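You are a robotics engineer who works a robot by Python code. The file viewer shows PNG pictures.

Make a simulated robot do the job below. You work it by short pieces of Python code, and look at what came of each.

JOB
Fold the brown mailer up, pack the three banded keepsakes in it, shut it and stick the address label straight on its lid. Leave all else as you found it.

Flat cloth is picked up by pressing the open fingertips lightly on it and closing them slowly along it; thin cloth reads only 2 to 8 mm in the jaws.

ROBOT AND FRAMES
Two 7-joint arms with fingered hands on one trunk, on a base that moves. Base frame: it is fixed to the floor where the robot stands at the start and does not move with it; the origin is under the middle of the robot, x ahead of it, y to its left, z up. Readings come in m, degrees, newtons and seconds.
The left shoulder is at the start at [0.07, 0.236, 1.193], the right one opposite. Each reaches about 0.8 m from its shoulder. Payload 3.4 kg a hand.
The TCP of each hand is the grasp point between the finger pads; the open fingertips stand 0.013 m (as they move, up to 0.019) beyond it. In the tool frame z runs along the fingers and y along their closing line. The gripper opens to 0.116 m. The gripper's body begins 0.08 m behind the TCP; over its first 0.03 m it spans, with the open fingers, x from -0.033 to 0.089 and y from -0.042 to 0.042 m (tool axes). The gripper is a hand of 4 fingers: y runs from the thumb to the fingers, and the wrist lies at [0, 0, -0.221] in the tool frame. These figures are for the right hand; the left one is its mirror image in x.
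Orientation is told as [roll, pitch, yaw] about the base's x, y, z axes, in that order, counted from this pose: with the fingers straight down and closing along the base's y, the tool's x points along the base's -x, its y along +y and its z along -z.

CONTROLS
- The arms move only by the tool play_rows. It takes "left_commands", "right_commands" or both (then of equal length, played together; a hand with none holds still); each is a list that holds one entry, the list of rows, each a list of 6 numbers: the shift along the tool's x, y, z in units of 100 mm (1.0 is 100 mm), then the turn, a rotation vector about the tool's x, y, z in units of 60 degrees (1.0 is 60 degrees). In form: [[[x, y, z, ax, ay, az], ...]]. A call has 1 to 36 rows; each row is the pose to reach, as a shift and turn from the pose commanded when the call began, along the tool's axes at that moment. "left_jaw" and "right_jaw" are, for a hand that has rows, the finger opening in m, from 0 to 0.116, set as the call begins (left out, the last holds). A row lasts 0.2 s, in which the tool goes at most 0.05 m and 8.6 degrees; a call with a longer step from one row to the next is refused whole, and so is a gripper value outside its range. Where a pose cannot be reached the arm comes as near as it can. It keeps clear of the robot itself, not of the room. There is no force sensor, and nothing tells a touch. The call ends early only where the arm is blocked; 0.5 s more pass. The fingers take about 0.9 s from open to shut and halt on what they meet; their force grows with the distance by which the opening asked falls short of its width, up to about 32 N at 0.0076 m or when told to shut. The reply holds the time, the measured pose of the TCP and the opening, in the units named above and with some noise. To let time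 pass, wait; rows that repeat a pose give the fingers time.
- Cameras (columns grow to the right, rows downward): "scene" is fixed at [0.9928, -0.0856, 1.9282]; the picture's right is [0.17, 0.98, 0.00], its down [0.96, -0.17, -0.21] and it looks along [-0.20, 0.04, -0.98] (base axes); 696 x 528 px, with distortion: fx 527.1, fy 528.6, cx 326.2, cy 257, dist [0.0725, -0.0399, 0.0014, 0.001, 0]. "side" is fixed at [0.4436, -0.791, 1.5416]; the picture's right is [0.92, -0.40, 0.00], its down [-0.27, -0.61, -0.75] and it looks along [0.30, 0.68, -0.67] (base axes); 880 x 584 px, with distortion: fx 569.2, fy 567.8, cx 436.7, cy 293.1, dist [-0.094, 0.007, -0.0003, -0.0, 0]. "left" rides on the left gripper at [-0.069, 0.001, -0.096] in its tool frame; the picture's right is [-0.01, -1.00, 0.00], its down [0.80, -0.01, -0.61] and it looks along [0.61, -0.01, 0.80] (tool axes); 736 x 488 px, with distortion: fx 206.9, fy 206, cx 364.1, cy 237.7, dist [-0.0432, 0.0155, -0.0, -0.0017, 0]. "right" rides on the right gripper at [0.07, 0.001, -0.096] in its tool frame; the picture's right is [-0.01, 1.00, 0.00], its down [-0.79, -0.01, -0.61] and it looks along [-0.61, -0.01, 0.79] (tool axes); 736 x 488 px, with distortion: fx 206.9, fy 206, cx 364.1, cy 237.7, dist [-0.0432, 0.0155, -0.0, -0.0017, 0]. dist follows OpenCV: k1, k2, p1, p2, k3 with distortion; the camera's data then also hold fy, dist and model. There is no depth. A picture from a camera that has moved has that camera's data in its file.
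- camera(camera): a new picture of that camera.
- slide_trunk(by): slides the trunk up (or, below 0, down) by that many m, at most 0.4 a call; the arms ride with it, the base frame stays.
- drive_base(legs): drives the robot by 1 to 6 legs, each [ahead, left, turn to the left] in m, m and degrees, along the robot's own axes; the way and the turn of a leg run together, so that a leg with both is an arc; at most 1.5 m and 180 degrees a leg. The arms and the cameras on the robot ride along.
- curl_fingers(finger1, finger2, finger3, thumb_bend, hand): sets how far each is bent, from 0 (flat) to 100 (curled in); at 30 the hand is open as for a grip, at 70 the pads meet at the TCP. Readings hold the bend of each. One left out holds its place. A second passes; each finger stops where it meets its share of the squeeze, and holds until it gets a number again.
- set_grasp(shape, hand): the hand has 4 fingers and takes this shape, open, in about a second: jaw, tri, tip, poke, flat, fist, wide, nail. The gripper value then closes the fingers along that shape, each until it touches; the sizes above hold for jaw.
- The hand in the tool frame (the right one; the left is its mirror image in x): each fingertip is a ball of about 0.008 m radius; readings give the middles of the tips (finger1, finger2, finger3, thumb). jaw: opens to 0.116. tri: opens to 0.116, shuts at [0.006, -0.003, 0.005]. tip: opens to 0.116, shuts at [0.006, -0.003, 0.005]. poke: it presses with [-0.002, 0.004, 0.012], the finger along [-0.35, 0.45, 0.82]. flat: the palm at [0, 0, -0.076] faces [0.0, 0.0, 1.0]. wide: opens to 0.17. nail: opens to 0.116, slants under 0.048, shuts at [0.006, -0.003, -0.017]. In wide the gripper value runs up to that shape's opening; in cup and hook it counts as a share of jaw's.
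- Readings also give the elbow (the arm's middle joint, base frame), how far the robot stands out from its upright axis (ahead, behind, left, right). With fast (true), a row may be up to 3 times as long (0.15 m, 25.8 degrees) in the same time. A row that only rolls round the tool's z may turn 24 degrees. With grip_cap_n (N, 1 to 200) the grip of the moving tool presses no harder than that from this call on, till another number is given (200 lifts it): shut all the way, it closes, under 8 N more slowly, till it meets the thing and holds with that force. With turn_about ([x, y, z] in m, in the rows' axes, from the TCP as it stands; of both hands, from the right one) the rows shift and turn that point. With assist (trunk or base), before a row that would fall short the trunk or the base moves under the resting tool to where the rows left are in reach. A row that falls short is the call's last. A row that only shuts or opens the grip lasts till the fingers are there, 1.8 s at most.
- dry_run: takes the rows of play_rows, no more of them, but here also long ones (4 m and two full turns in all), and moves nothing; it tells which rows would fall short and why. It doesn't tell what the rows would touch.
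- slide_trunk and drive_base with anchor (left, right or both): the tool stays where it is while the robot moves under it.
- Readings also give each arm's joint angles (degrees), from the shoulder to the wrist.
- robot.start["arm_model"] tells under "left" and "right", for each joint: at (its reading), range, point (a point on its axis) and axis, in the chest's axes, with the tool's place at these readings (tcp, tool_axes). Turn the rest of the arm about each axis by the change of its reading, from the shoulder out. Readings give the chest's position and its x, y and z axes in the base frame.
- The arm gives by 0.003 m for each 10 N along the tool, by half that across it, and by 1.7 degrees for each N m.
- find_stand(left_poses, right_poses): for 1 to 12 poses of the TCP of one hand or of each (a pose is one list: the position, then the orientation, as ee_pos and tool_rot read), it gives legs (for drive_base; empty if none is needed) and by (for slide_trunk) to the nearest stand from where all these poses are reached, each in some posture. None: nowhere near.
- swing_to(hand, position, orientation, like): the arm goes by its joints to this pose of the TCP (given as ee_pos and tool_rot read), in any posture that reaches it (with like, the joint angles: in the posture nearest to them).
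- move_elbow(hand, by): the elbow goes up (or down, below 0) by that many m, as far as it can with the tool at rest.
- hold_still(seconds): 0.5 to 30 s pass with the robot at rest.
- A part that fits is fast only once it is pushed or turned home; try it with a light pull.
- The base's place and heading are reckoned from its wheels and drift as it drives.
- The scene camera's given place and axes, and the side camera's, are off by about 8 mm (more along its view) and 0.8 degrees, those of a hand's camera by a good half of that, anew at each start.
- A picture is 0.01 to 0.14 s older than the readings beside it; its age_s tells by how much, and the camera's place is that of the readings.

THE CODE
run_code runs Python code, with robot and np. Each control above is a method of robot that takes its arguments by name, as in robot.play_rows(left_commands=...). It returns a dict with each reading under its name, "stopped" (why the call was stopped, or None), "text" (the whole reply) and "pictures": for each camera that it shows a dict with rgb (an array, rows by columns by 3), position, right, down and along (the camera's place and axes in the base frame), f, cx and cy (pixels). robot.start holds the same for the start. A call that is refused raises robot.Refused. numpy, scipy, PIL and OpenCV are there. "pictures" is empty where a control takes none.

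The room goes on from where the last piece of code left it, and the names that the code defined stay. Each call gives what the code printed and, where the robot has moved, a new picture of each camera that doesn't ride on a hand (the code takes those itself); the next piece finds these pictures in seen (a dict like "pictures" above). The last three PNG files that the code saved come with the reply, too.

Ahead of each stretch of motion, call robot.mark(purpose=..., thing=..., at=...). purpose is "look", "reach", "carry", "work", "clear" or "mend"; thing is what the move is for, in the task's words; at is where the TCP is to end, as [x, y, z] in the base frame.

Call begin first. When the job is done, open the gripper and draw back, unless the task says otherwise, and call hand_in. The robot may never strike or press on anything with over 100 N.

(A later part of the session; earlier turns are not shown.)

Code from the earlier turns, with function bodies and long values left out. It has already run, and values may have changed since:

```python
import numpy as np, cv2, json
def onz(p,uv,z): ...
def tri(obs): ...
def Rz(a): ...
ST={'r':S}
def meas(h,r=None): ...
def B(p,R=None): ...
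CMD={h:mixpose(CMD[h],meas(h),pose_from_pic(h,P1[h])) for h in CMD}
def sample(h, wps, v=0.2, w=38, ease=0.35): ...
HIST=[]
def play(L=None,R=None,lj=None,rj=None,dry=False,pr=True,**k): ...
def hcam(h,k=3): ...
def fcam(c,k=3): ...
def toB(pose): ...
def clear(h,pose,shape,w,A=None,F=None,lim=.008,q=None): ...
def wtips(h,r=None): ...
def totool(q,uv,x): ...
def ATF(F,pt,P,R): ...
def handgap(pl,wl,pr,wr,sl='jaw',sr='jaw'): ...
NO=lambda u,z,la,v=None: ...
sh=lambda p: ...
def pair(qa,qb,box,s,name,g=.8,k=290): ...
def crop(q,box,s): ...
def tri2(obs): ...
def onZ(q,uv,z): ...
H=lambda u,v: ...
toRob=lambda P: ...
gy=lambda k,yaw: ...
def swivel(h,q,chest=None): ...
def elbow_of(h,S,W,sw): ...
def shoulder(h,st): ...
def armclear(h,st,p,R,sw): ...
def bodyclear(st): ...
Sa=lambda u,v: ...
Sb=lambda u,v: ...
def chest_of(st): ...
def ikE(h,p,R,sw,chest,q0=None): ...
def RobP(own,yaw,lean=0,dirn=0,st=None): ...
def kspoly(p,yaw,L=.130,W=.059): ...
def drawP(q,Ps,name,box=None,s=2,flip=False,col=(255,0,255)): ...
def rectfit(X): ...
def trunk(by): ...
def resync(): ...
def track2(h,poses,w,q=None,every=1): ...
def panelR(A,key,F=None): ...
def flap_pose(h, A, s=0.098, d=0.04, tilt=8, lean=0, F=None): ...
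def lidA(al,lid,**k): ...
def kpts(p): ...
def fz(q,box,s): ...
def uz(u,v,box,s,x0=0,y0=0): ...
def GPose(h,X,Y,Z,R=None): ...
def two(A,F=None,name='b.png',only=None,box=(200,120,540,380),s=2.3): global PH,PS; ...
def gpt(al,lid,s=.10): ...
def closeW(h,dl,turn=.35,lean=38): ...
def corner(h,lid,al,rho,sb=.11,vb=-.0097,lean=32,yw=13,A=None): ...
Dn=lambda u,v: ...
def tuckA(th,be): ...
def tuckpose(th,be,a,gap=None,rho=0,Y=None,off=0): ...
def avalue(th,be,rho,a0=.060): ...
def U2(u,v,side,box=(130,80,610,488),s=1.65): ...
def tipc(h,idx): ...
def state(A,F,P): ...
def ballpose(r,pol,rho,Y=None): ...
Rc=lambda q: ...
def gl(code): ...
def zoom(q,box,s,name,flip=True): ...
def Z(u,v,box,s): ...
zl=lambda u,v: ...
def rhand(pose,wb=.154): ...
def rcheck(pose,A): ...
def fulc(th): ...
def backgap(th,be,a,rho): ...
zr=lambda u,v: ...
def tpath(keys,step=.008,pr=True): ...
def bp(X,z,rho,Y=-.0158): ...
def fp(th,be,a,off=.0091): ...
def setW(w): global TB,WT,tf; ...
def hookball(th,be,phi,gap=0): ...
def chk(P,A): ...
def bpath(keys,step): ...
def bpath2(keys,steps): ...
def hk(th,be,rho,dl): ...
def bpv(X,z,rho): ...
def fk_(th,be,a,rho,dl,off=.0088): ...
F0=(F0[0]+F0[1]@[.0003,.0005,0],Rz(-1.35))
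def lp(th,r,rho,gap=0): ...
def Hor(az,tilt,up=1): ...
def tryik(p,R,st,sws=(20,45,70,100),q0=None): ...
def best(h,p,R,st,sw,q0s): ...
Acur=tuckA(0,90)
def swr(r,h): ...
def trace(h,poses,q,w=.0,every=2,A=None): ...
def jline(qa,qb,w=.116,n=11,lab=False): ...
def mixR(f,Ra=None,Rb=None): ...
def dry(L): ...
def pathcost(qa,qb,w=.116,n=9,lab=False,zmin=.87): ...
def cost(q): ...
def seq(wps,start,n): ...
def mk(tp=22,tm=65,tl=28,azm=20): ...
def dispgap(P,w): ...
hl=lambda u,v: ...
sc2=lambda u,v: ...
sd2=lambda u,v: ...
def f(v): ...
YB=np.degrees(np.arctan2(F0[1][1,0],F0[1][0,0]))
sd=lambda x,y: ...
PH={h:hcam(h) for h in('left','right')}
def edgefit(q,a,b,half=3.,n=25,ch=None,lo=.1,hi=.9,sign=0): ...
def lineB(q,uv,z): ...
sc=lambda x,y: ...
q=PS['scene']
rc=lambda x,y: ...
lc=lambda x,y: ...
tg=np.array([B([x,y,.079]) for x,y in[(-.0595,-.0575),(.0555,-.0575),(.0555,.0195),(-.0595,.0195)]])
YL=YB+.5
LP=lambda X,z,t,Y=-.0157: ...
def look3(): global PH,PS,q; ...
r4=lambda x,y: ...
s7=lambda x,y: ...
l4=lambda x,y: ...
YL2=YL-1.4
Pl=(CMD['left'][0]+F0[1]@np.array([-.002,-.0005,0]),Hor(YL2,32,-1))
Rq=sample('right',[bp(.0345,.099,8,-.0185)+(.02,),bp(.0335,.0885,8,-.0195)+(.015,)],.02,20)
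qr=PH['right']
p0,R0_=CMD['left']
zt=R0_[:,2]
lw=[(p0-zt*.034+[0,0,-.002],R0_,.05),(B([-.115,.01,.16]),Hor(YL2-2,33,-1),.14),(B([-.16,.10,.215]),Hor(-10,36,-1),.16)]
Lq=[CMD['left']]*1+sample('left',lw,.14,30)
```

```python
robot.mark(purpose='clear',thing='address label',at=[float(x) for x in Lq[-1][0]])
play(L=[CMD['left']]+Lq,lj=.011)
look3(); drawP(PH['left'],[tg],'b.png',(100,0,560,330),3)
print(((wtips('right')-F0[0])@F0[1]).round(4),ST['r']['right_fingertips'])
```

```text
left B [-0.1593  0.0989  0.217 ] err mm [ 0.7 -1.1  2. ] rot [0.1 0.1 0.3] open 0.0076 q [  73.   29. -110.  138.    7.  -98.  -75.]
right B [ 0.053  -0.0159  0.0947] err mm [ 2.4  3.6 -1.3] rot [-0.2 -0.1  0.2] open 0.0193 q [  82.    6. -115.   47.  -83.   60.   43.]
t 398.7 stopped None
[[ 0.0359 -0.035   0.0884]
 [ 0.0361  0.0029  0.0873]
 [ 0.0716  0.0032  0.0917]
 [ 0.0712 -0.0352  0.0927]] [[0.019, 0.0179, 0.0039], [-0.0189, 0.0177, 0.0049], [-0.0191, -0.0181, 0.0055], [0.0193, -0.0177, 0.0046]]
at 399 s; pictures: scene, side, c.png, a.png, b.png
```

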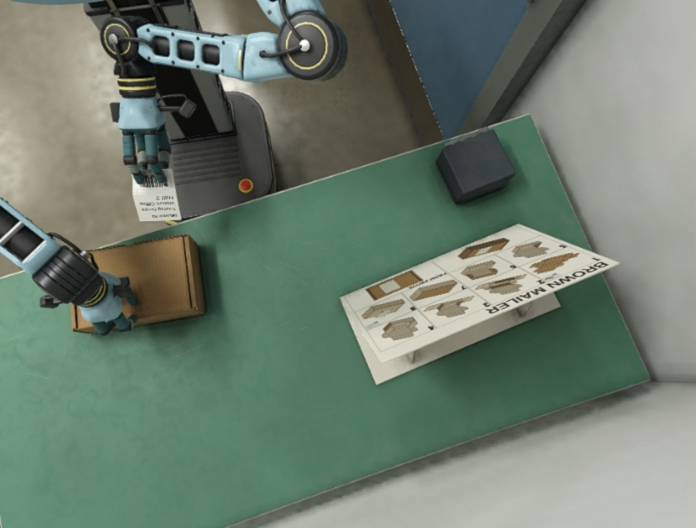

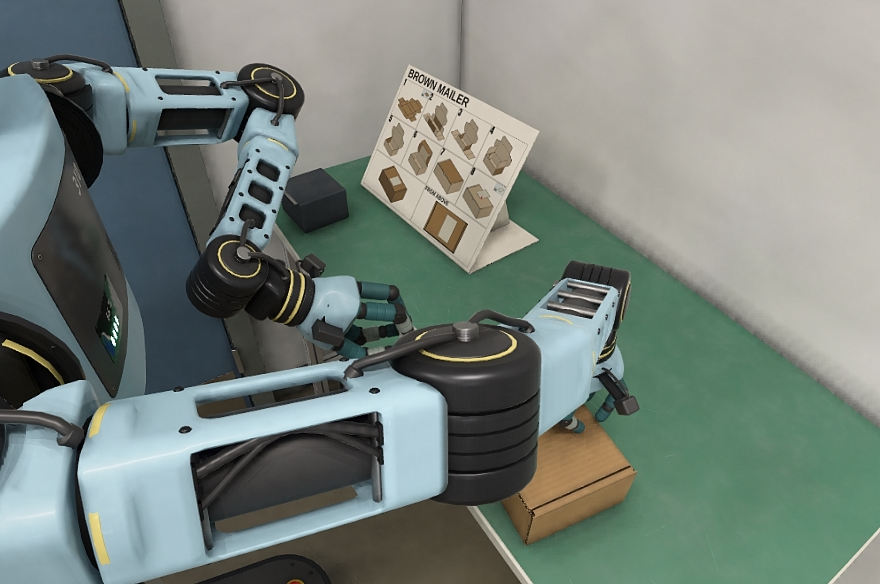

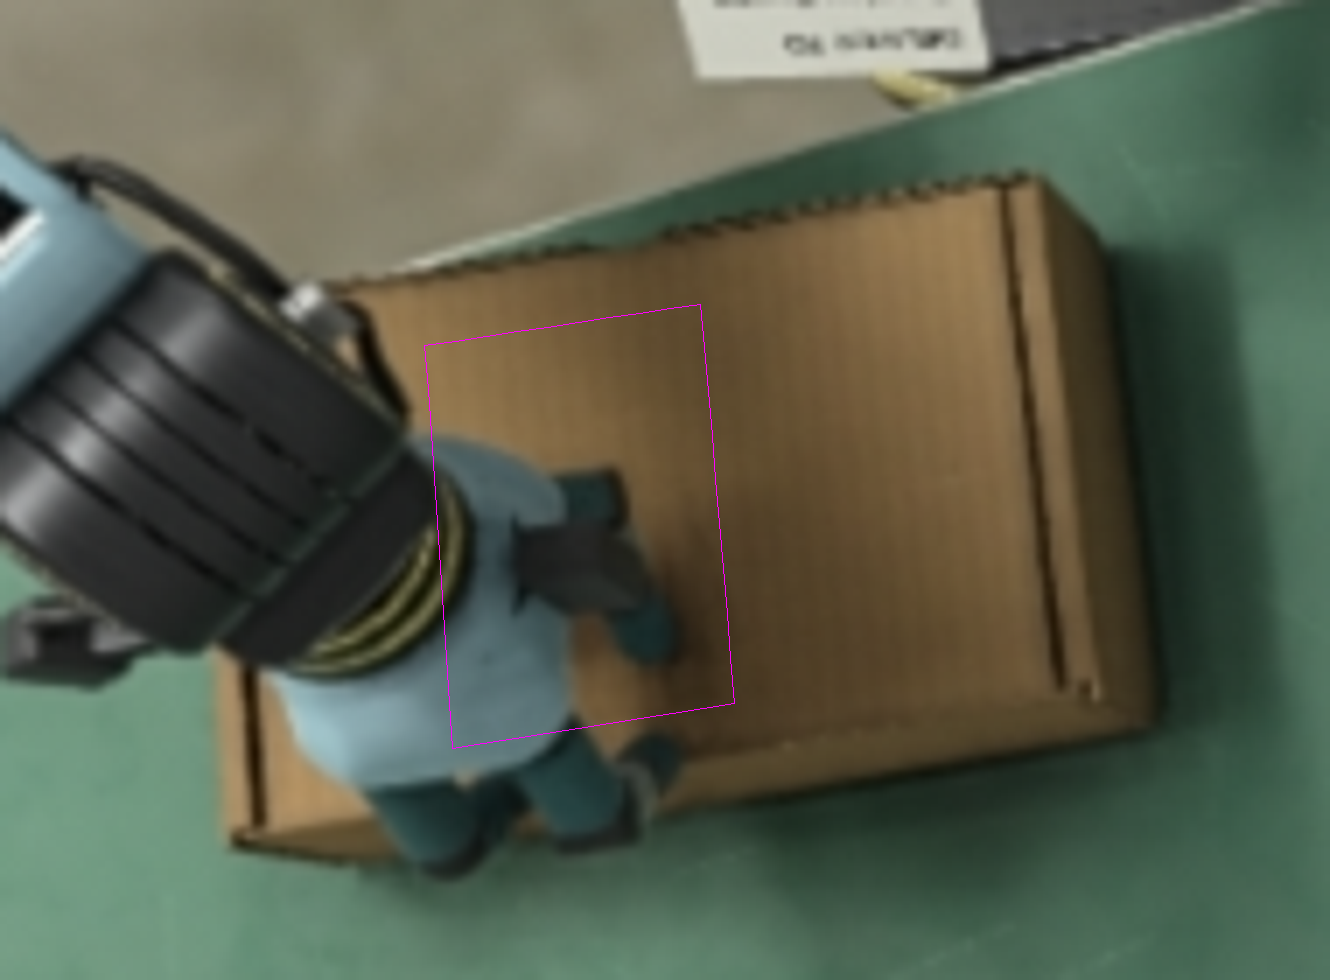

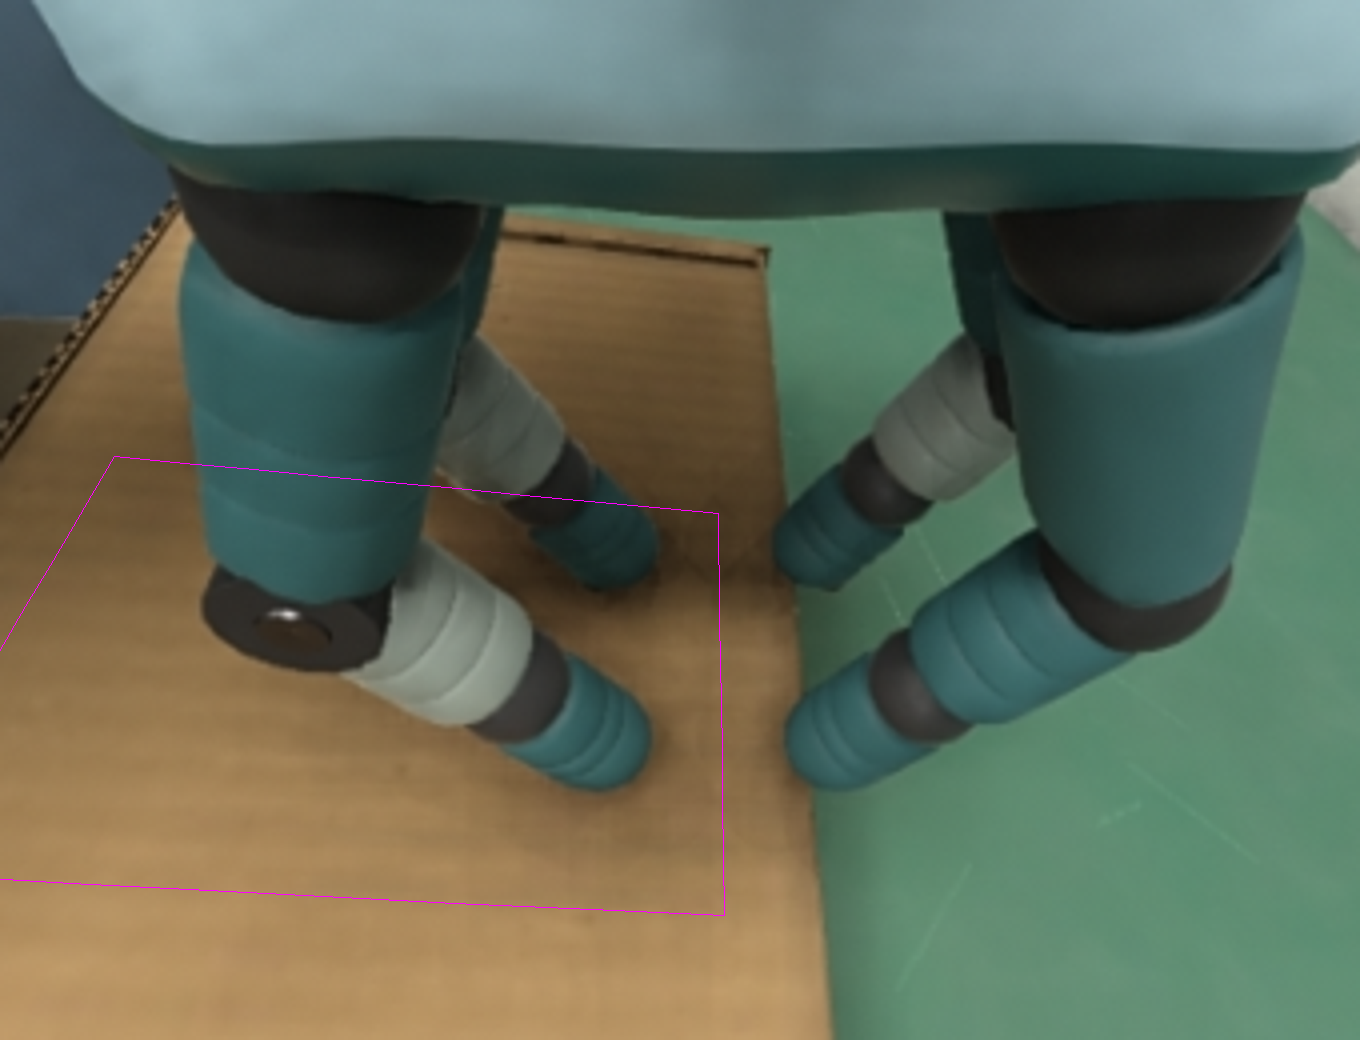

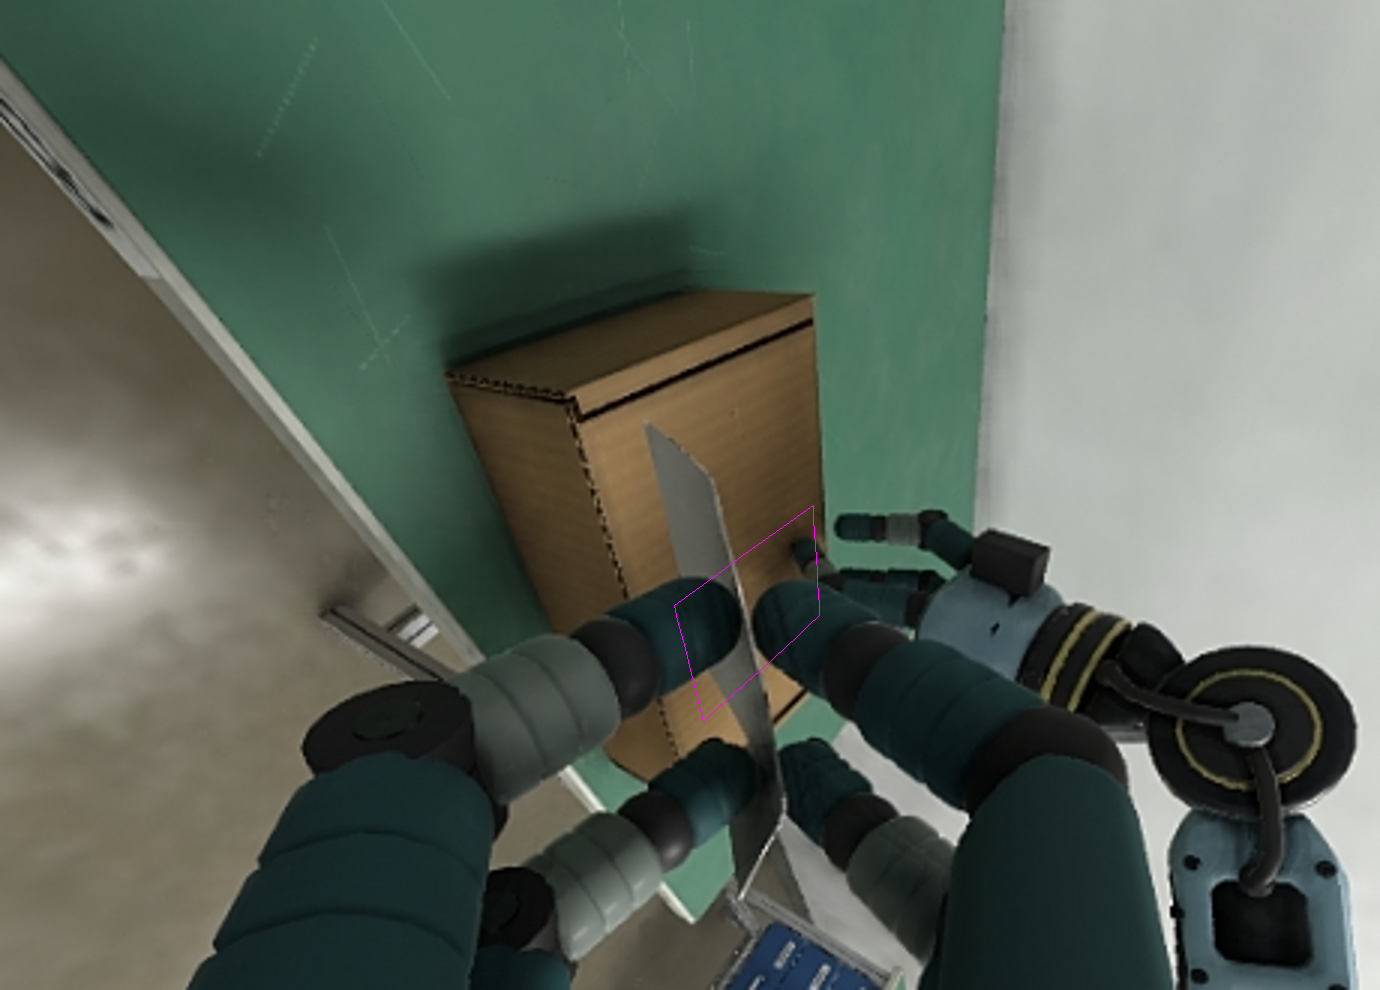

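```python
r=ST['r']; print(r['left_fingertips'],r['left_bend'],r['left_opening'])
for rr,_ in HIST[-5:]: print(rr['t'],rr['left_fingertips'],rr['left_bend'],rr['left_opening'])
PS={c:fcam(c) for c in('scene','side')}; PH={h:hcam(h) for h in('left','right')}
zoom(PH['left'],(260,110,440,330),5.5,'b.png',False); zoom(PS['scene'],(100,120,210,240),10,'c.png',False); zoom(PH['right'],(0,0,736,488),2,'a.png',True)
```

```text
[[-0.0189, 0.0089, 0.0038], [0.0193, 0.0059, 0.0032], [0.0194, -0.0111, 0.0035], [-0.0197, -0.0098, 0.0024]] [70.0, 71.0, 68.0, 67.0] 0.0076
382.3 [[-0.0181, 0.0032, 0.0022], [0.0192, 0.0033, 0.0057], [0.019, -0.0055, 0.0026], [-0.0188, -0.0085, 0.0034]] [73.0, 72.0, 71.0, 68.0] 0.0036
388.1 [[-0.0187, 0.0039, 0.0036], [0.0191, 0.0019, 0.004], [0.0191, -0.0083, 0.0031], [-0.0176, -0.0069, 0.0028]] [72.0, 73.0, 70.0, 69.0] 0.0026
391.9 [[-0.0187, 0.0039, 0.0036], [0.0189, 0.002, 0.0027], [0.0188, -0.0076, 0.0041], [-0.0176, -0.0069, 0.0028]] [72.0, 73.0, 70.0, 69.0] 0.0024
393.8 [[-0.0187, 0.0039, 0.0036], [0.0189, 0.002, 0.0027], [0.0188, -0.0076, 0.0041], [-0.0176, -0.0069, 0.0028]] [72.0, 73.0, 70.0, 69.0] 0.0024
398.7 [[-0.0189, 0.0089, 0.0038], [0.0193, 0.0059, 0.0032], [0.0194, -0.0111, 0.0035], [-0.0197, -0.0098, 0.0024]] [70.0, 71.0, 68.0, 67.0] 0.0076
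at 399 s; pictures: b.png, c.png, a.png
```

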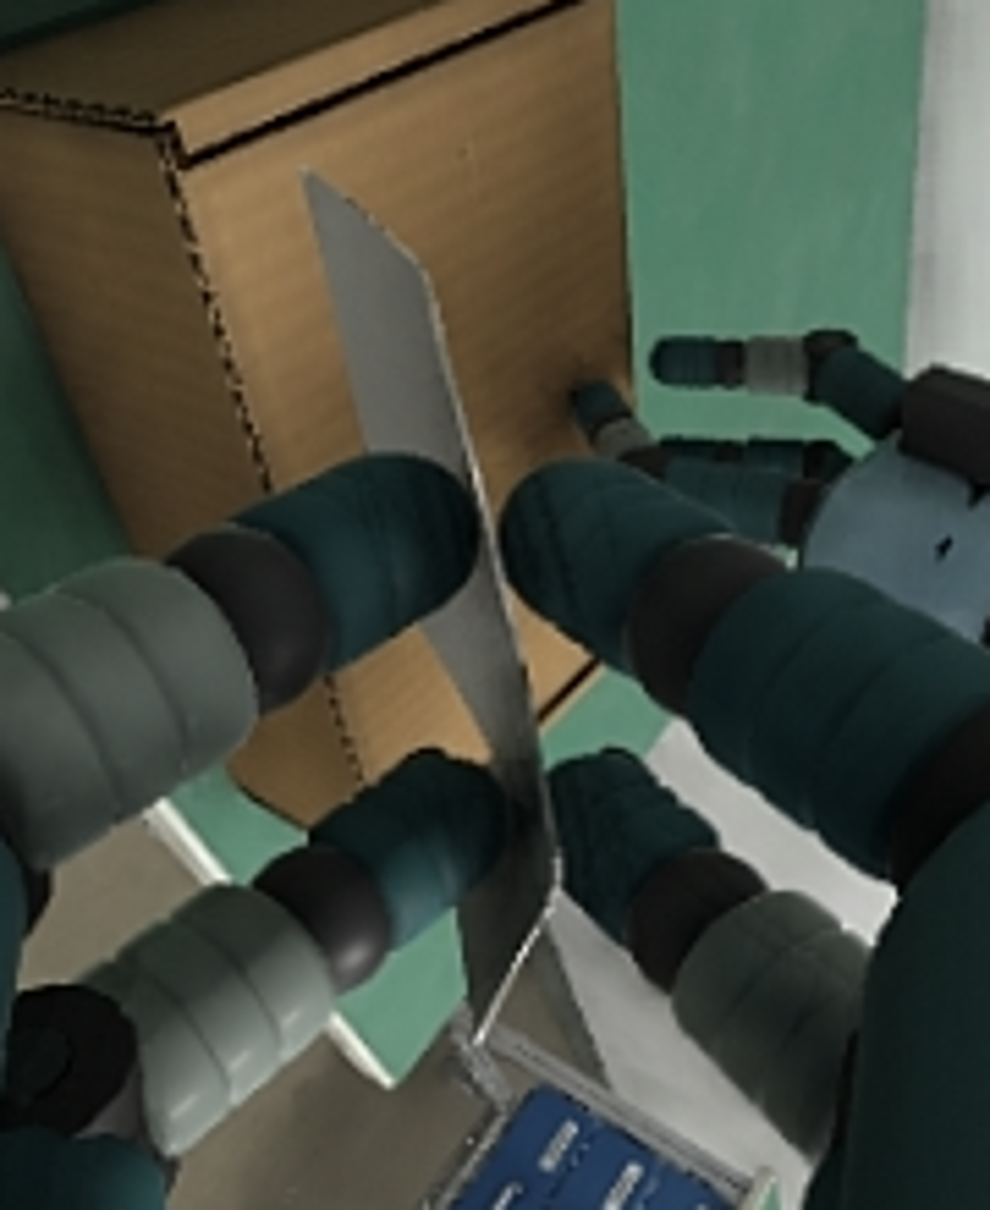

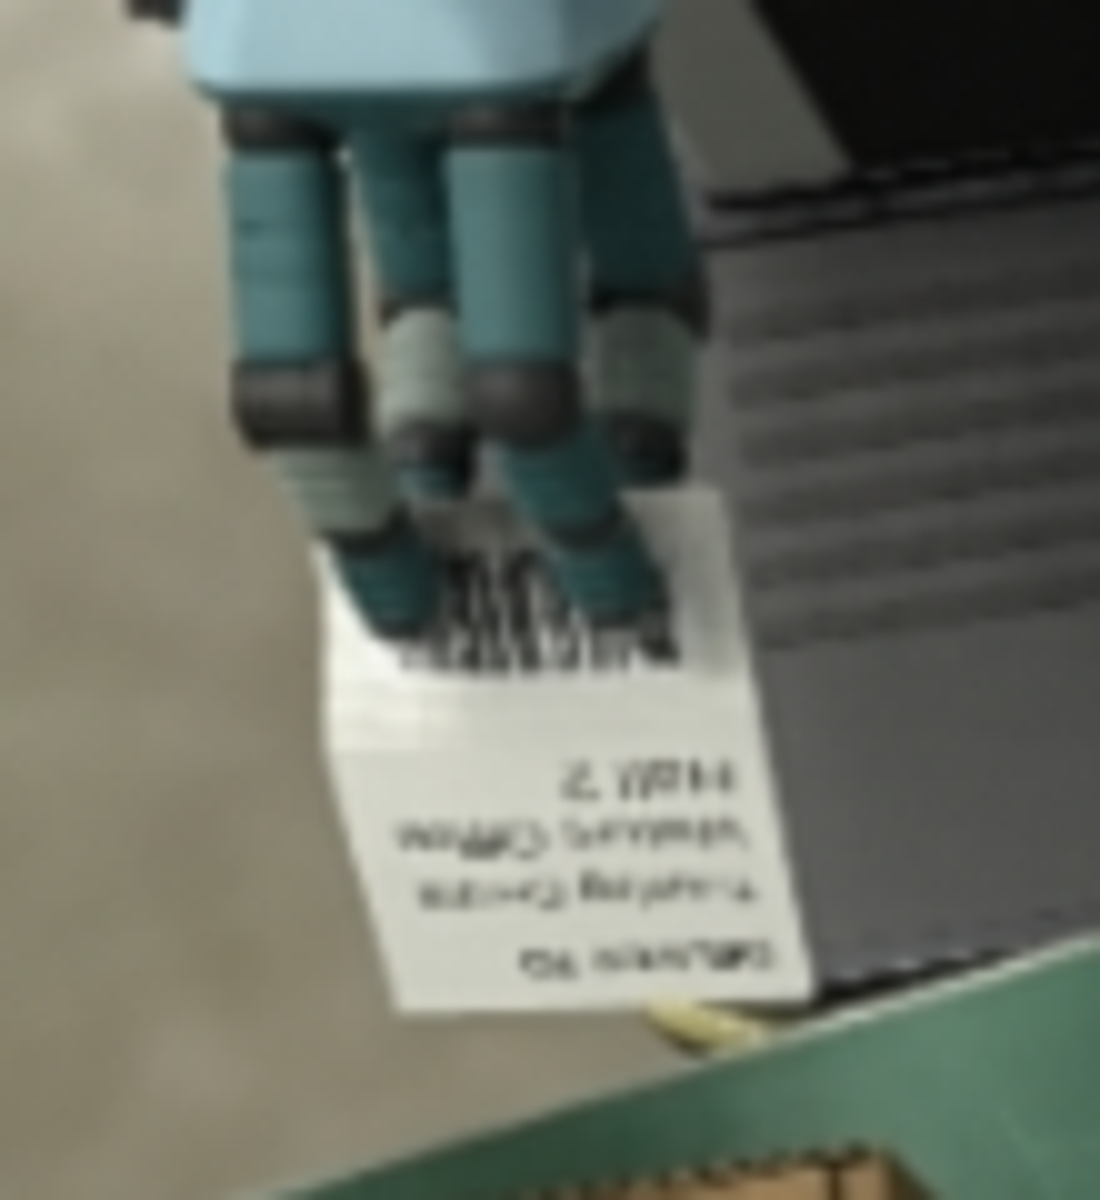

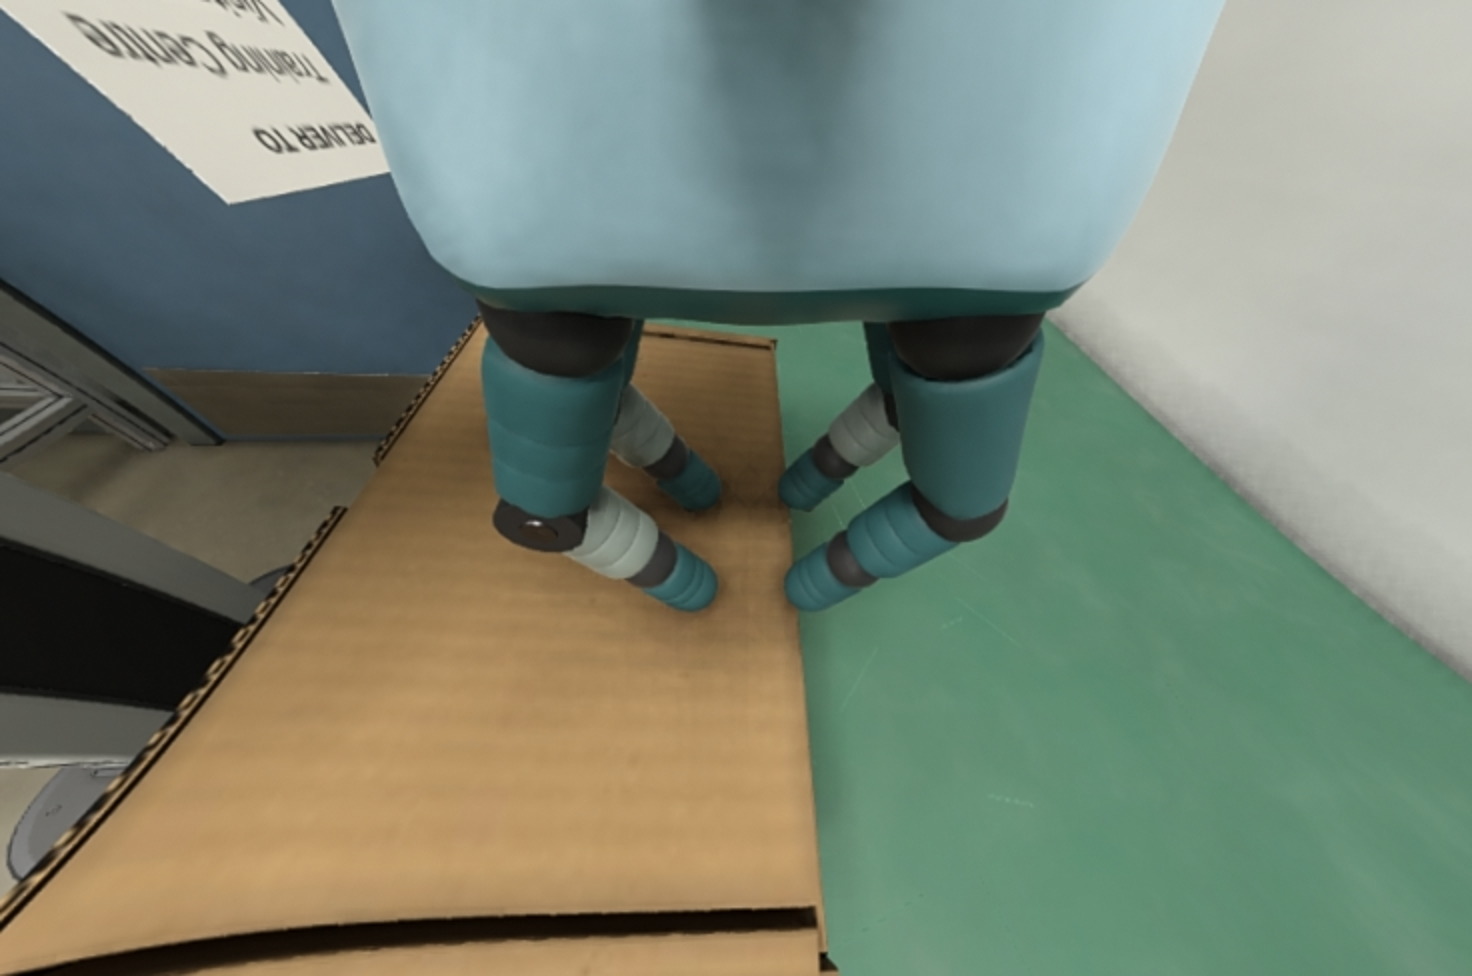

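```python
last=None
for rr,_ in HIST:
    for h in('left',):
        if h+'_fingertips' not in rr: continue
        T=np.array(rr[h+'_fingertips']); key=tuple(rr[h+'_bend'])
        if key!=last and rr[h+'_opening']<.035: print(h,rr['t'],rr[h+'_shape'],rr[h+'_opening'],rr[h+'_bend'],T[:,1].round(4),T[:,2].round(4))
        last=key
last=None
for rr,_ in HIST:
    for h in('right',):
        if h+'_fingertips' not in rr: continue
        T=np.array(rr[h+'_fingertips']); key=tuple(rr[h+'_bend'])
        if key!=last and rr[h+'_opening']<.016: print(h,rr['t'],rr[h+'_shape'],rr[h+'_opening'],rr[h+'_bend'],T[:,1].round(4),T[:,2].round(4))
        last=key
sc=lambda x,y:np.array([x/10+99.5,y/10+119.5]); lc=lambda x,y:np.array([x/5.5+259.5,y/5.5+109.5]); rc=lambda x,y:np.array([735-(x/2-.25),487-(y/2-.25)])
pl,Rl=meas('left')
for nm,ob in [('fl',[(PS['scene'],sc(816,1000)),(PH['left'],lc(303,168))]),('fr',[(PS['scene'],sc(397,1012)),(PH['right'],rc(229,204))]),('nl',[(PS['scene'],sc(718,490)),(PH['left'],lc(556,890))]),('nr',[(PS['scene'],sc(312,520)),(PH['left'],lc(478,1045))])]:
    X,e=tri(ob); print(nm,((X-pl)@Rl).round(4),e)
print(totool(PH['left'],lc(556,890),-.0385).round(4),totool(PH['left'],lc(478,1045),.0385).round(4))
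```

```text
left 8.4 jaw 0.0206 [64.0, 64.0, 64.0, 63.0] [ 0.0168  0.0168 -0.0168 -0.0174] [0.0032 0.0042 0.004  0.0048]
left 13.3 jaw 0.0202 [63.0, 64.0, 64.0, 63.0] [ 0.0183  0.0168 -0.0168 -0.0174] [0.0047 0.0042 0.004  0.0048]
left 65.9 jaw 0.0049 [69.0, 66.0, 68.0, 69.0] [ 0.0102  0.0146 -0.0103 -0.0098] [0.0045 0.0038 0.0049 0.0044]
left 69.9 jaw 0.0007 [71.0, 71.0, 71.0, 72.0] [ 0.0061  0.0056 -0.0055 -0.0061] [0.005  0.0024 0.0041 0.0031]
left 72.8 jaw 0.0007 [71.0, 70.0, 72.0, 73.0] [ 0.0061  0.0082 -0.0043 -0.0057] [0.005  0.0038 0.0042 0.0026]
left 75.1 jaw 0.0015 [72.0, 70.0, 72.0, 69.0] [ 0.0048  0.0082 -0.0043 -0.0065] [0.0045 0.0038 0.0042 0.0025]
left 78.6 jaw 0.0007 [71.0, 70.0, 72.0, 73.0] [ 0.0048  0.0082 -0.0043 -0.0073] [0.0045 0.0038 0.0042 0.004 ]
left 84.8 jaw 0.0005 [72.0, 71.0, 72.0, 72.0] [ 0.0048  0.0067 -0.0058 -0.0073] [0.0045 0.0027 0.0038 0.004 ]
left 90.0 jaw 0.0 [73.0, 72.0, 70.0, 70.0] [ 0.0041  0.0046 -0.0071 -0.0084] [0.0021 0.0025 0.0064 0.0053]
left 93.0 jaw 0.0002 [73.0, 71.0, 71.0, 71.0] [ 0.0041  0.0045 -0.0056 -0.0078] [0.0021 0.0033 0.0063 0.0046]
left 96.1 jaw 0.0001 [72.0, 71.0, 71.0, 71.0] [ 0.0043  0.0045 -0.0063 -0.0078] [0.0034 0.0033 0.0051 0.0046]
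left 128.5 jaw 0.0121 [66.0, 66.0, 66.0, 66.0] [ 0.014   0.0134 -0.0143 -0.0136] [0.0036 0.0041 0.0046 0.0053]
left 203.3 jaw 0.0294 [60.0, 60.0, 60.0, 59.0] [ 0.0232  0.0227 -0.023  -0.0234] [0.0044 0.0052 0.005  0.0055]
left 205.0 jaw 0.0023 [70.0, 70.0, 70.0, 69.0] [ 0.0082  0.0082 -0.0068 -0.0079] [0.0036 0.0041 0.004  0.0042]
left 206.9 jaw 0.0024 [70.0, 70.0, 71.0, 69.0] [ 0.0082  0.0082 -0.0068 -0.007 ] [0.0036 0.0041 0.004  0.0035]
left 212.1 jaw 0.0015 [70.0, 70.0, 71.0, 72.0] [ 0.0082  0.0082 -0.0068 -0.0064] [0.0036 0.0041 0.004  0.0044]
left 216.0 jaw 0.0014 [70.0, 70.0, 71.0, 73.0] [ 0.0082  0.0082 -0.0061 -0.0061] [0.0036 0.0051 0.0026 0.0026]
left 226.9 jaw 0.0322 [64.0, 64.0, 62.0, 59.0] [ 0.0179  0.0184 -0.0197 -0.0196] [0.0017 0.0022 0.0025 0.0023]
left 228.2 jaw 0.022 [71.0, 71.0, 68.0, 63.0] [ 0.008   0.0082 -0.0117 -0.0121] [0.0001 0.0001 0.0022 0.0014]
left 230.7 jaw 0.0179 [68.0, 68.0, 71.0, 65.0] [ 0.0118  0.0115 -0.008  -0.0093] [ 0.0037  0.0026 -0.0009  0.0006]
left 234.3 jaw 0.017 [68.0, 68.0, 70.0, 65.0] [ 0.0122  0.0115 -0.0102 -0.011 ] [0.003  0.0026 0.0006 0.0013]
left 290.9 jaw 0.0 [71.0, 72.0, 71.0, 70.0] [ 0.0059  0.0041 -0.0065 -0.0037] [0.0048 0.0048 0.0039 0.0035]
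left 293.2 jaw 0.0 [71.0, 73.0, 71.0, 70.0] [ 0.0059  0.0027 -0.0061 -0.0037] [0.0048 0.0038 0.0045 0.0035]
left 295.0 jaw 0.0 [70.0, 72.0, 71.0, 70.0] [ 0.0066  0.0031 -0.0061 -0.0051] [0.0053 0.004  0.0045 0.0046]
left 302.6 jaw 0.0 [71.0, 73.0, 72.0, 70.0] [ 0.0062  0.0017 -0.0046 -0.0037] [0.0058 0.0037 0.0046 0.0042]
left 376.1 jaw 0.0243 [62.0, 62.0, 62.0, 62.0] [ 0.0202  0.0205 -0.0198 -0.0195] [0.0055 0.0037 0.0051 0.0049]
left 377.0 jaw 0.012 [71.0, 71.0, 71.0, 67.0] [ 0.0069  0.0083 -0.0089 -0.0086] [0.0024 0.0024 0.0021 0.0017]
left 378.5 jaw 0.0038 [73.0, 73.0, 69.0, 68.0] [ 0.0032  0.0019 -0.0094 -0.0092] [0.0022 0.003  0.0038 0.0028]
left 380.5 jaw 0.0032 [73.0, 72.0, 71.0, 68.0] [ 0.0032  0.0033 -0.0055 -0.0085] [0.0022 0.0057 0.0026 0.0034]
left 388.1 jaw 0.0026 [72.0, 73.0, 70.0, 69.0] [ 0.0039  0.0019 -0.0083 -0.0069] [0.0036 0.004  0.0031 0.0028]
left 398.7 jaw 0.0076 [70.0, 71.0, 68.0, 67.0] [ 0.0089  0.0059 -0.0111 -0.0098] [0.0038 0.0032 0.0035 0.0024]
right 55.9 nail 0.0 [75.0, 75.0, 74.0, 54.0] [ 0.0088  0.0077 -0.0088 -0.0086] [-0.0168 -0.0163 -0.0165 -0.0176]
right 60.4 nail 0.0 [76.0, 77.0, 76.0, 54.0] [ 0.0061  0.0062 -0.0058 -0.006 ] [-0.0178 -0.018  -0.0197 -0.0191]
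right 64.7 nail 0.0 [76.0, 77.0, 76.0, 55.0] [ 0.0061  0.0062 -0.0058 -0.0057] [-0.0178 -0.018  -0.0197 -0.0179]
right 69.9 nail 0.0 [76.0, 76.0, 76.0, 55.0] [ 0.006   0.0071 -0.0068 -0.0071] [-0.0198 -0.0187 -0.0174 -0.0164]
right 78.6 nail 0.0 [77.0, 77.0, 76.0, 55.0] [ 0.0063  0.0056 -0.0061 -0.0062] [-0.0193 -0.0189 -0.018  -0.0177]
right 84.8 jaw 0.0113 [66.0, 66.0, 66.0, 66.0] [ 0.0138  0.0138 -0.0139 -0.0145] [0.0043 0.0058 0.0047 0.0049]
right 103.8 jaw 0.0116 [66.0, 65.0, 66.0, 66.0] [ 0.0138  0.015  -0.0139 -0.0145] [0.0043 0.0047 0.0047 0.0049]
right 107.6 jaw 0.0117 [66.0, 66.0, 66.0, 66.0] [ 0.0138  0.0139 -0.0139 -0.0145] [0.0043 0.0048 0.0047 0.0049]
right 111.5 jaw 0.0123 [66.0, 62.0, 66.0, 66.0] [ 0.0138  0.0203 -0.0139 -0.0145] [0.0043 0.0059 0.0047 0.0049]
right 118.3 jaw 0.0058 [72.0, 71.0, 71.0, 67.0] [ 0.0036  0.0074 -0.0059 -0.0088] [0.0036 0.0038 0.004  0.0018]
right 120.3 jaw 0.0058 [72.0, 72.0, 71.0, 68.0] [ 0.0036  0.0051 -0.0071 -0.0079] [0.0036 0.0016 0.0036 0.0018]
right 149.4 jaw 0.013 [66.0, 61.0, 66.0, 65.0] [ 0.0139  0.0199 -0.0141 -0.0139] [0.0057 0.006  0.0045 0.0038]
right 150.5 jaw 0.0127 [66.0, 67.0, 66.0, 65.0] [ 0.0129  0.0131 -0.0141 -0.0139] [0.0034 0.0041 0.0045 0.0038]
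right 153.2 jaw 0.0122 [66.0, 66.0, 66.0, 65.0] [ 0.0139  0.0137 -0.0141 -0.0139] [0.0046 0.0037 0.0045 0.0038]
right 184.6 jaw 0.0035 [56.0, 56.0, 78.0, 70.0] [0.0296 0.0291 0.0091 0.0078] [0.0044 0.0046 0.0002 0.0001]
right 186.6 jaw 0.0034 [58.0, 58.0, 76.0, 70.0] [0.0259 0.0254 0.0062 0.0056] [0.0029 0.0031 0.0031 0.0017]
right 188.3 jaw 0.0042 [56.0, 56.0, 76.0, 70.0] [0.0293 0.029  0.0047 0.0045] [0.0043 0.0044 0.0032 0.0029]
right 190.5 jaw 0.0042 [56.0, 56.0, 75.0, 70.0] [0.0293 0.029  0.0041 0.0045] [0.0043 0.0044 0.003  0.0029]
right 192.1 jaw 0.0038 [57.0, 57.0, 77.0, 70.0] [0.0268 0.0266 0.0064 0.0067] [0.0024 0.0026 0.0008 0.0013]
right 194.6 jaw 0.0048 [57.0, 57.0, 78.0, 70.0] [0.0281 0.0275 0.0076 0.0067] [ 0.0029  0.0029 -0.0003  0.0013]
right 196.3 jaw 0.0047 [55.0, 55.0, 76.0, 70.0] [0.0297 0.0287 0.0048 0.0042] [0.0039 0.0043 0.0015 0.0025]
right 201.0 jaw 0.0032 [58.0, 57.0, 77.0, 70.0] [0.0263 0.0273 0.007  0.0056] [0.0031 0.0045 0.0009 0.0022]
right 206.9 jaw 0.0035 [57.0, 57.0, 77.0, 70.0] [0.0267 0.0264 0.007  0.0056] [0.0034 0.0027 0.0009 0.0022]
right 225.6 jaw 0.0 [70.0, 70.0, 73.0, 70.0] [ 0.0072  0.008  -0.0023 -0.0016] [0.0062 0.0043 0.0031 0.0028]
right 285.6 jaw 0.0 [71.0, 71.0, 71.0, 71.0] [ 0.006   0.0058 -0.0047 -0.0042] [0.004  0.0033 0.0039 0.0041]
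right 287.6 jaw 0.0 [71.0, 71.0, 71.0, 70.0] [ 0.006   0.0058 -0.0047 -0.0042] [0.004  0.0033 0.0039 0.0041]
right 293.2 jaw 0.0 [71.0, 72.0, 72.0, 70.0] [ 0.006   0.0035 -0.0039 -0.0042] [0.004  0.0037 0.0043 0.0041]
fl [-0.0311  0.0327  0.0958] [0.6, 1.47]
fr [0.0454 0.023  0.0946] [0.52, 3.19]
nl [-0.0251 -0.007  -0.0252] [9.71, 41.14]
nr [ 0.0401  0.0024 -0.0079] [1.28, 3.29]
[-0.0385 -0.0079 -0.0605] [ 0.0385  0.0018 -0.0123]
at 399 s; pictures: none, as the robot has not moved
```

```python
q=PS['scene']
print('back',lineB(q,edgefit(q,s7(700,748),s7(1055,690),2.),.079))
print('left gap',lineB(q,edgefit(q,s7(1004,190),s7(1062,685),2.5,sign=1),.079),lineB(q,edgefit(q,s7(1004,190),s7(1062,685),2.5,sign=-1),.079))
print('front',lineB(q,edgefit(q,s7(680,226),s7(1020,173),2.5,ch=[1,-1,0]),.079))
qr=PH['right']; print('R back',lineB(qr,edgefit(qr,r4(768,280),r4(780,480),ch=[1,-1,0]),.079),lineB(qr,edgefit(qr,r4(816,810),r4(833,1035),ch=[1,-1,0]),.079))
def gapv(Pl,wl,Pr,wr): return handgap(Pl,wl,Pr,wr)[0]
for tilt in(32,36,40):
  for h in(.030,.034):
    X=.055-.038-np.sqrt(.0605**2-h*h); R_=Hor(YL2,tilt,-1); P=(B([X,-.0155,.079+h]),R_); P2=(P[0]-R_[:,1]*.006-R_[:,2]*.004,R_)
    out=[]
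    for w in (0.,.02):
        setW(w); Pr=bp(.044,.087,5,-.019); out+=[gapv(P,0,Pr,w),gapv(P2,.026,Pr,w)]
    print(tilt,h,round(X,4),clear('left',P,'jaw',0,Acur,lim=.02)[:1],clear('left',P2,'jaw',.026,Acur,lim=.02)[:1],out)
setW(0.); play(R=[bp(.044,.087,r,-.019) for r in(8,6,5,4,3,2,0)],dry=True)
```

```text
back (array([0.0674, 0.058 , 0.079 ]), np.float64(2.91), np.float64(0.0014))
left gap (array([-0.0066,  0.1061,  0.079 ]), np.float64(0.71), np.float64(0.0002)) (array([-0.0065,  0.1096,  0.079 ]), np.float64(0.74), np.float64(0.0002))
front (array([-0.0836,  0.0638,  0.079 ]), np.float64(0.55), np.float64(0.0003))
R back (array([0.0696, 0.0636, 0.079 ]), np.float64(0.42), np.float64(0.0)) (array([ 0.0702, -0.0578,  0.079 ]), np.float64(0.38), np.float64(0.0001))
32 0.03 -0.0355 ['f:mid+c 6'] ['f:mid+n 7'] [20, 12, 23, 15]
32 0.034 -0.033 ['f:mid+c 10'] ['f:mid+n 11'] [16, 9, 19, 13]
36 0.03 -0.0355 ['f:mid+c 9'] ['f:mid+c 10'] [20, 10, 23, 13]
36 0.034 -0.033 ['f:mid+n 13'] ['f:mid+n 14'] [16, 8, 19, 11]
40 0.03 -0.0355 ['f:mid+c 12'] ['f:mid+c 13'] [19, 9, 22, 11]
40 0.034 -0.033 ['f:mid+n 16'] ['f:mid+n 17'] [16, 6, 19, 10]
7 rows: every row is in reach
right fingertips at the last pose, as now bent (base frame): [[0.795, -0.482, 0.908], [0.796, -0.444, 0.907], [0.832, -0.444, 0.907], [0.831, -0.482, 0.907]]
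at 399 s; pictures: scene, side
```

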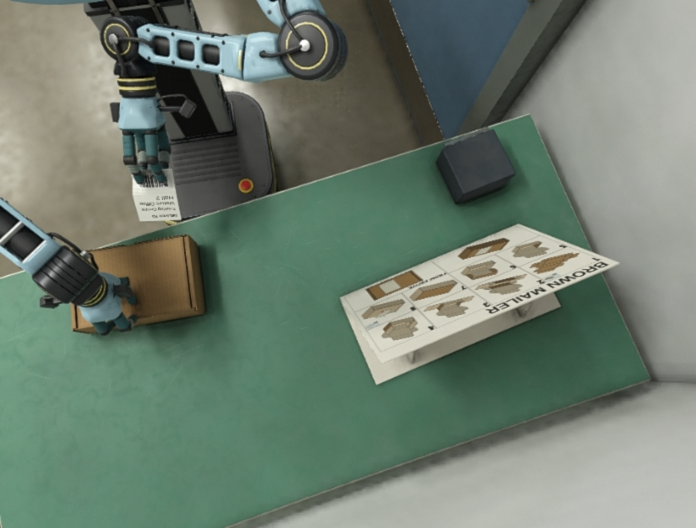

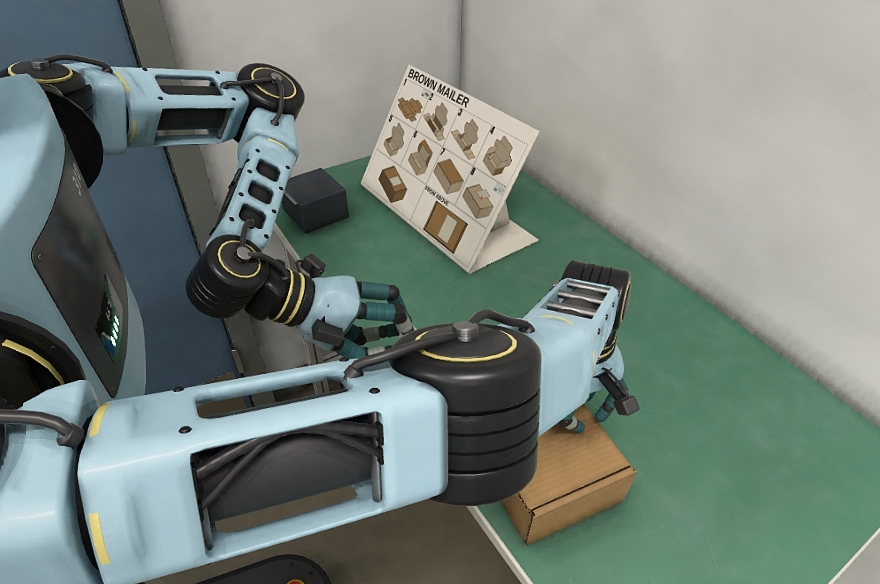

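```python
F0old=F0; YB=YB+.4
F0=(F0old[0]+F0old[1]@np.array([-.004,0,0]),Rz(YB))
tg=np.array([B([x,y,.079]) for x,y in[(-.0595,-.0575),(.0555,-.0575),(.0555,.0195),(-.0595,.0195)]])
setW(.02)
lw=[(B([-.10,.02,.19]),Hor(YB-2,28,-1),.13),(B([-.036,-.016,.16]),Hor(YB-1,24,-1),.1)]
Lq=[CMD['left']]*2+sample('left',lw,.13,25)
rw=[bp(.040,.108,8,-.028)+(.06,),bp(.036,.135,10,-.115)+(.1,)]
Rq=sample('right',rw,.1,20)
n=max(len(Lq),len(Rq)); Lx=Lq+[Lq[-1]]*(n-len(Lq)); Rx_=Rq+[Rq[-1]]*(n-len(Rq))
for a,b in zip(Lx,Rx_): print(toB(a)[0].round(4),toB(b)[0].round(4),handgap(a,0,b,.02)[0],toB((a[0]+a[1]@np.array([0,.03,.096]),a[1]))[0].round(3))
play(L=Lq,R=Rq,dry=True)
```

```text
[-0.1553  0.1011  0.215 ] [ 0.0549 -0.0206  0.0987] 147 [-0.096  0.092  0.134]
[-0.1553  0.1011  0.215 ] [ 0.0562 -0.0232  0.1068] 152 [-0.096  0.092  0.134]
[-0.1527  0.0948  0.2139] [ 0.0571 -0.0291  0.1165] 153 [-0.093  0.086  0.134]
[-0.1438  0.0766  0.21  ] [ 0.0573 -0.0438  0.1273] 149 [-0.081  0.069  0.131]
[-0.1311  0.0556  0.2042] [ 0.057  -0.0604  0.1348] 137 [-0.066  0.049  0.128]
[-0.1163  0.0365  0.1975] [ 0.0562 -0.078   0.1396] 121 [-0.048  0.032  0.123]
[-0.0996  0.0196  0.1898] [ 0.0548 -0.0961  0.1422] 105 [-0.029  0.017  0.118]
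[-0.0853  0.0085  0.1832] [ 0.0534 -0.1103  0.143 ] 95 [-0.013  0.006  0.113]
[-0.07   -0.0011  0.176 ] [ 0.0529 -0.115   0.143 ] 80 [ 0.003 -0.003  0.107]
[-0.0541 -0.009   0.1685] [ 0.0529 -0.115   0.143 ] 64 [ 0.02  -0.011  0.101]
[-0.0406 -0.0144  0.1622] [ 0.0529 -0.115   0.143 ] 52 [ 0.035 -0.016  0.095]
[-0.036 -0.016  0.16 ] [ 0.0529 -0.115   0.143 ] 49 [ 0.039 -0.017  0.094]
12 rows: every row is in reach
left fingertips at the last pose, as now bent (base frame): [[0.721, -0.441, 0.975], [0.72, -0.479, 0.977], [0.727, -0.48, 0.992], [0.727, -0.442, 0.991]]
right fingertips at the last pose, as now bent (base frame): [[0.792, -0.577, 0.957], [0.792, -0.539, 0.956], [0.828, -0.54, 0.962], [0.827, -0.578, 0.962]]
at 399 s; pictures: scene, side
```

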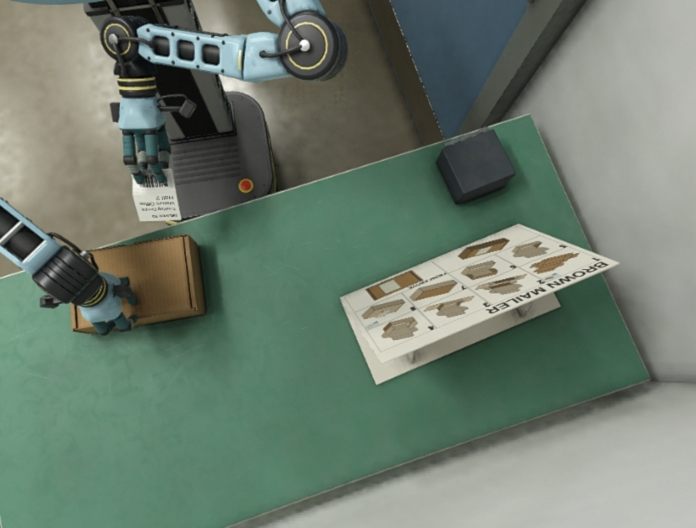

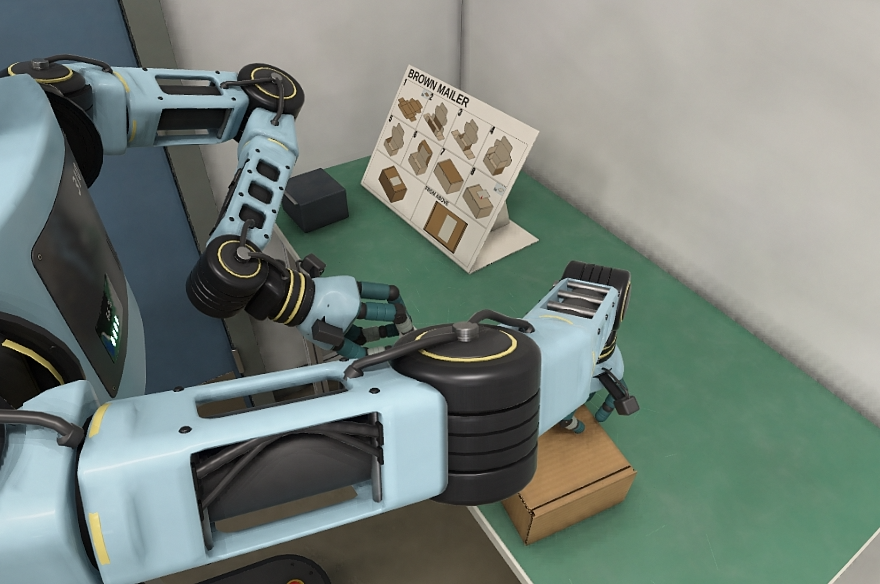

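```python
robot.mark(purpose='mend',thing='address label',at=[float(x) for x in Lq[-1][0]])
play(L=Lq,R=Rq,lj=0.)
look3(); print(ST['r']['left_fingertips'],ST['r']['left_bend'])
```

```text
left B [-0.0363 -0.0155  0.1621] err mm [-0.3  0.5  2.1] rot [0.3 0.1 0.2] open 0.0 q [  66.    0. -109.   88.   -0.  -88.  -71.]
right B [ 0.0565 -0.1139  0.1414] err mm [ 3.6  1.1 -1.6] rot [-0.3  0.3  0.1] open 0.0201 q [  92.   25. -117.   67.  -84.   59.   41.]
t 402.4 stopped None
[[-0.0188, 0.005, 0.0044], [0.0189, 0.0045, 0.0037], [0.0182, -0.0047, 0.0036], [-0.019, -0.0062, 0.0039]] [72.0, 72.0, 71.0, 72.0]
at 402 s; pictures: scene, side, c.png, a.png, b.png
```

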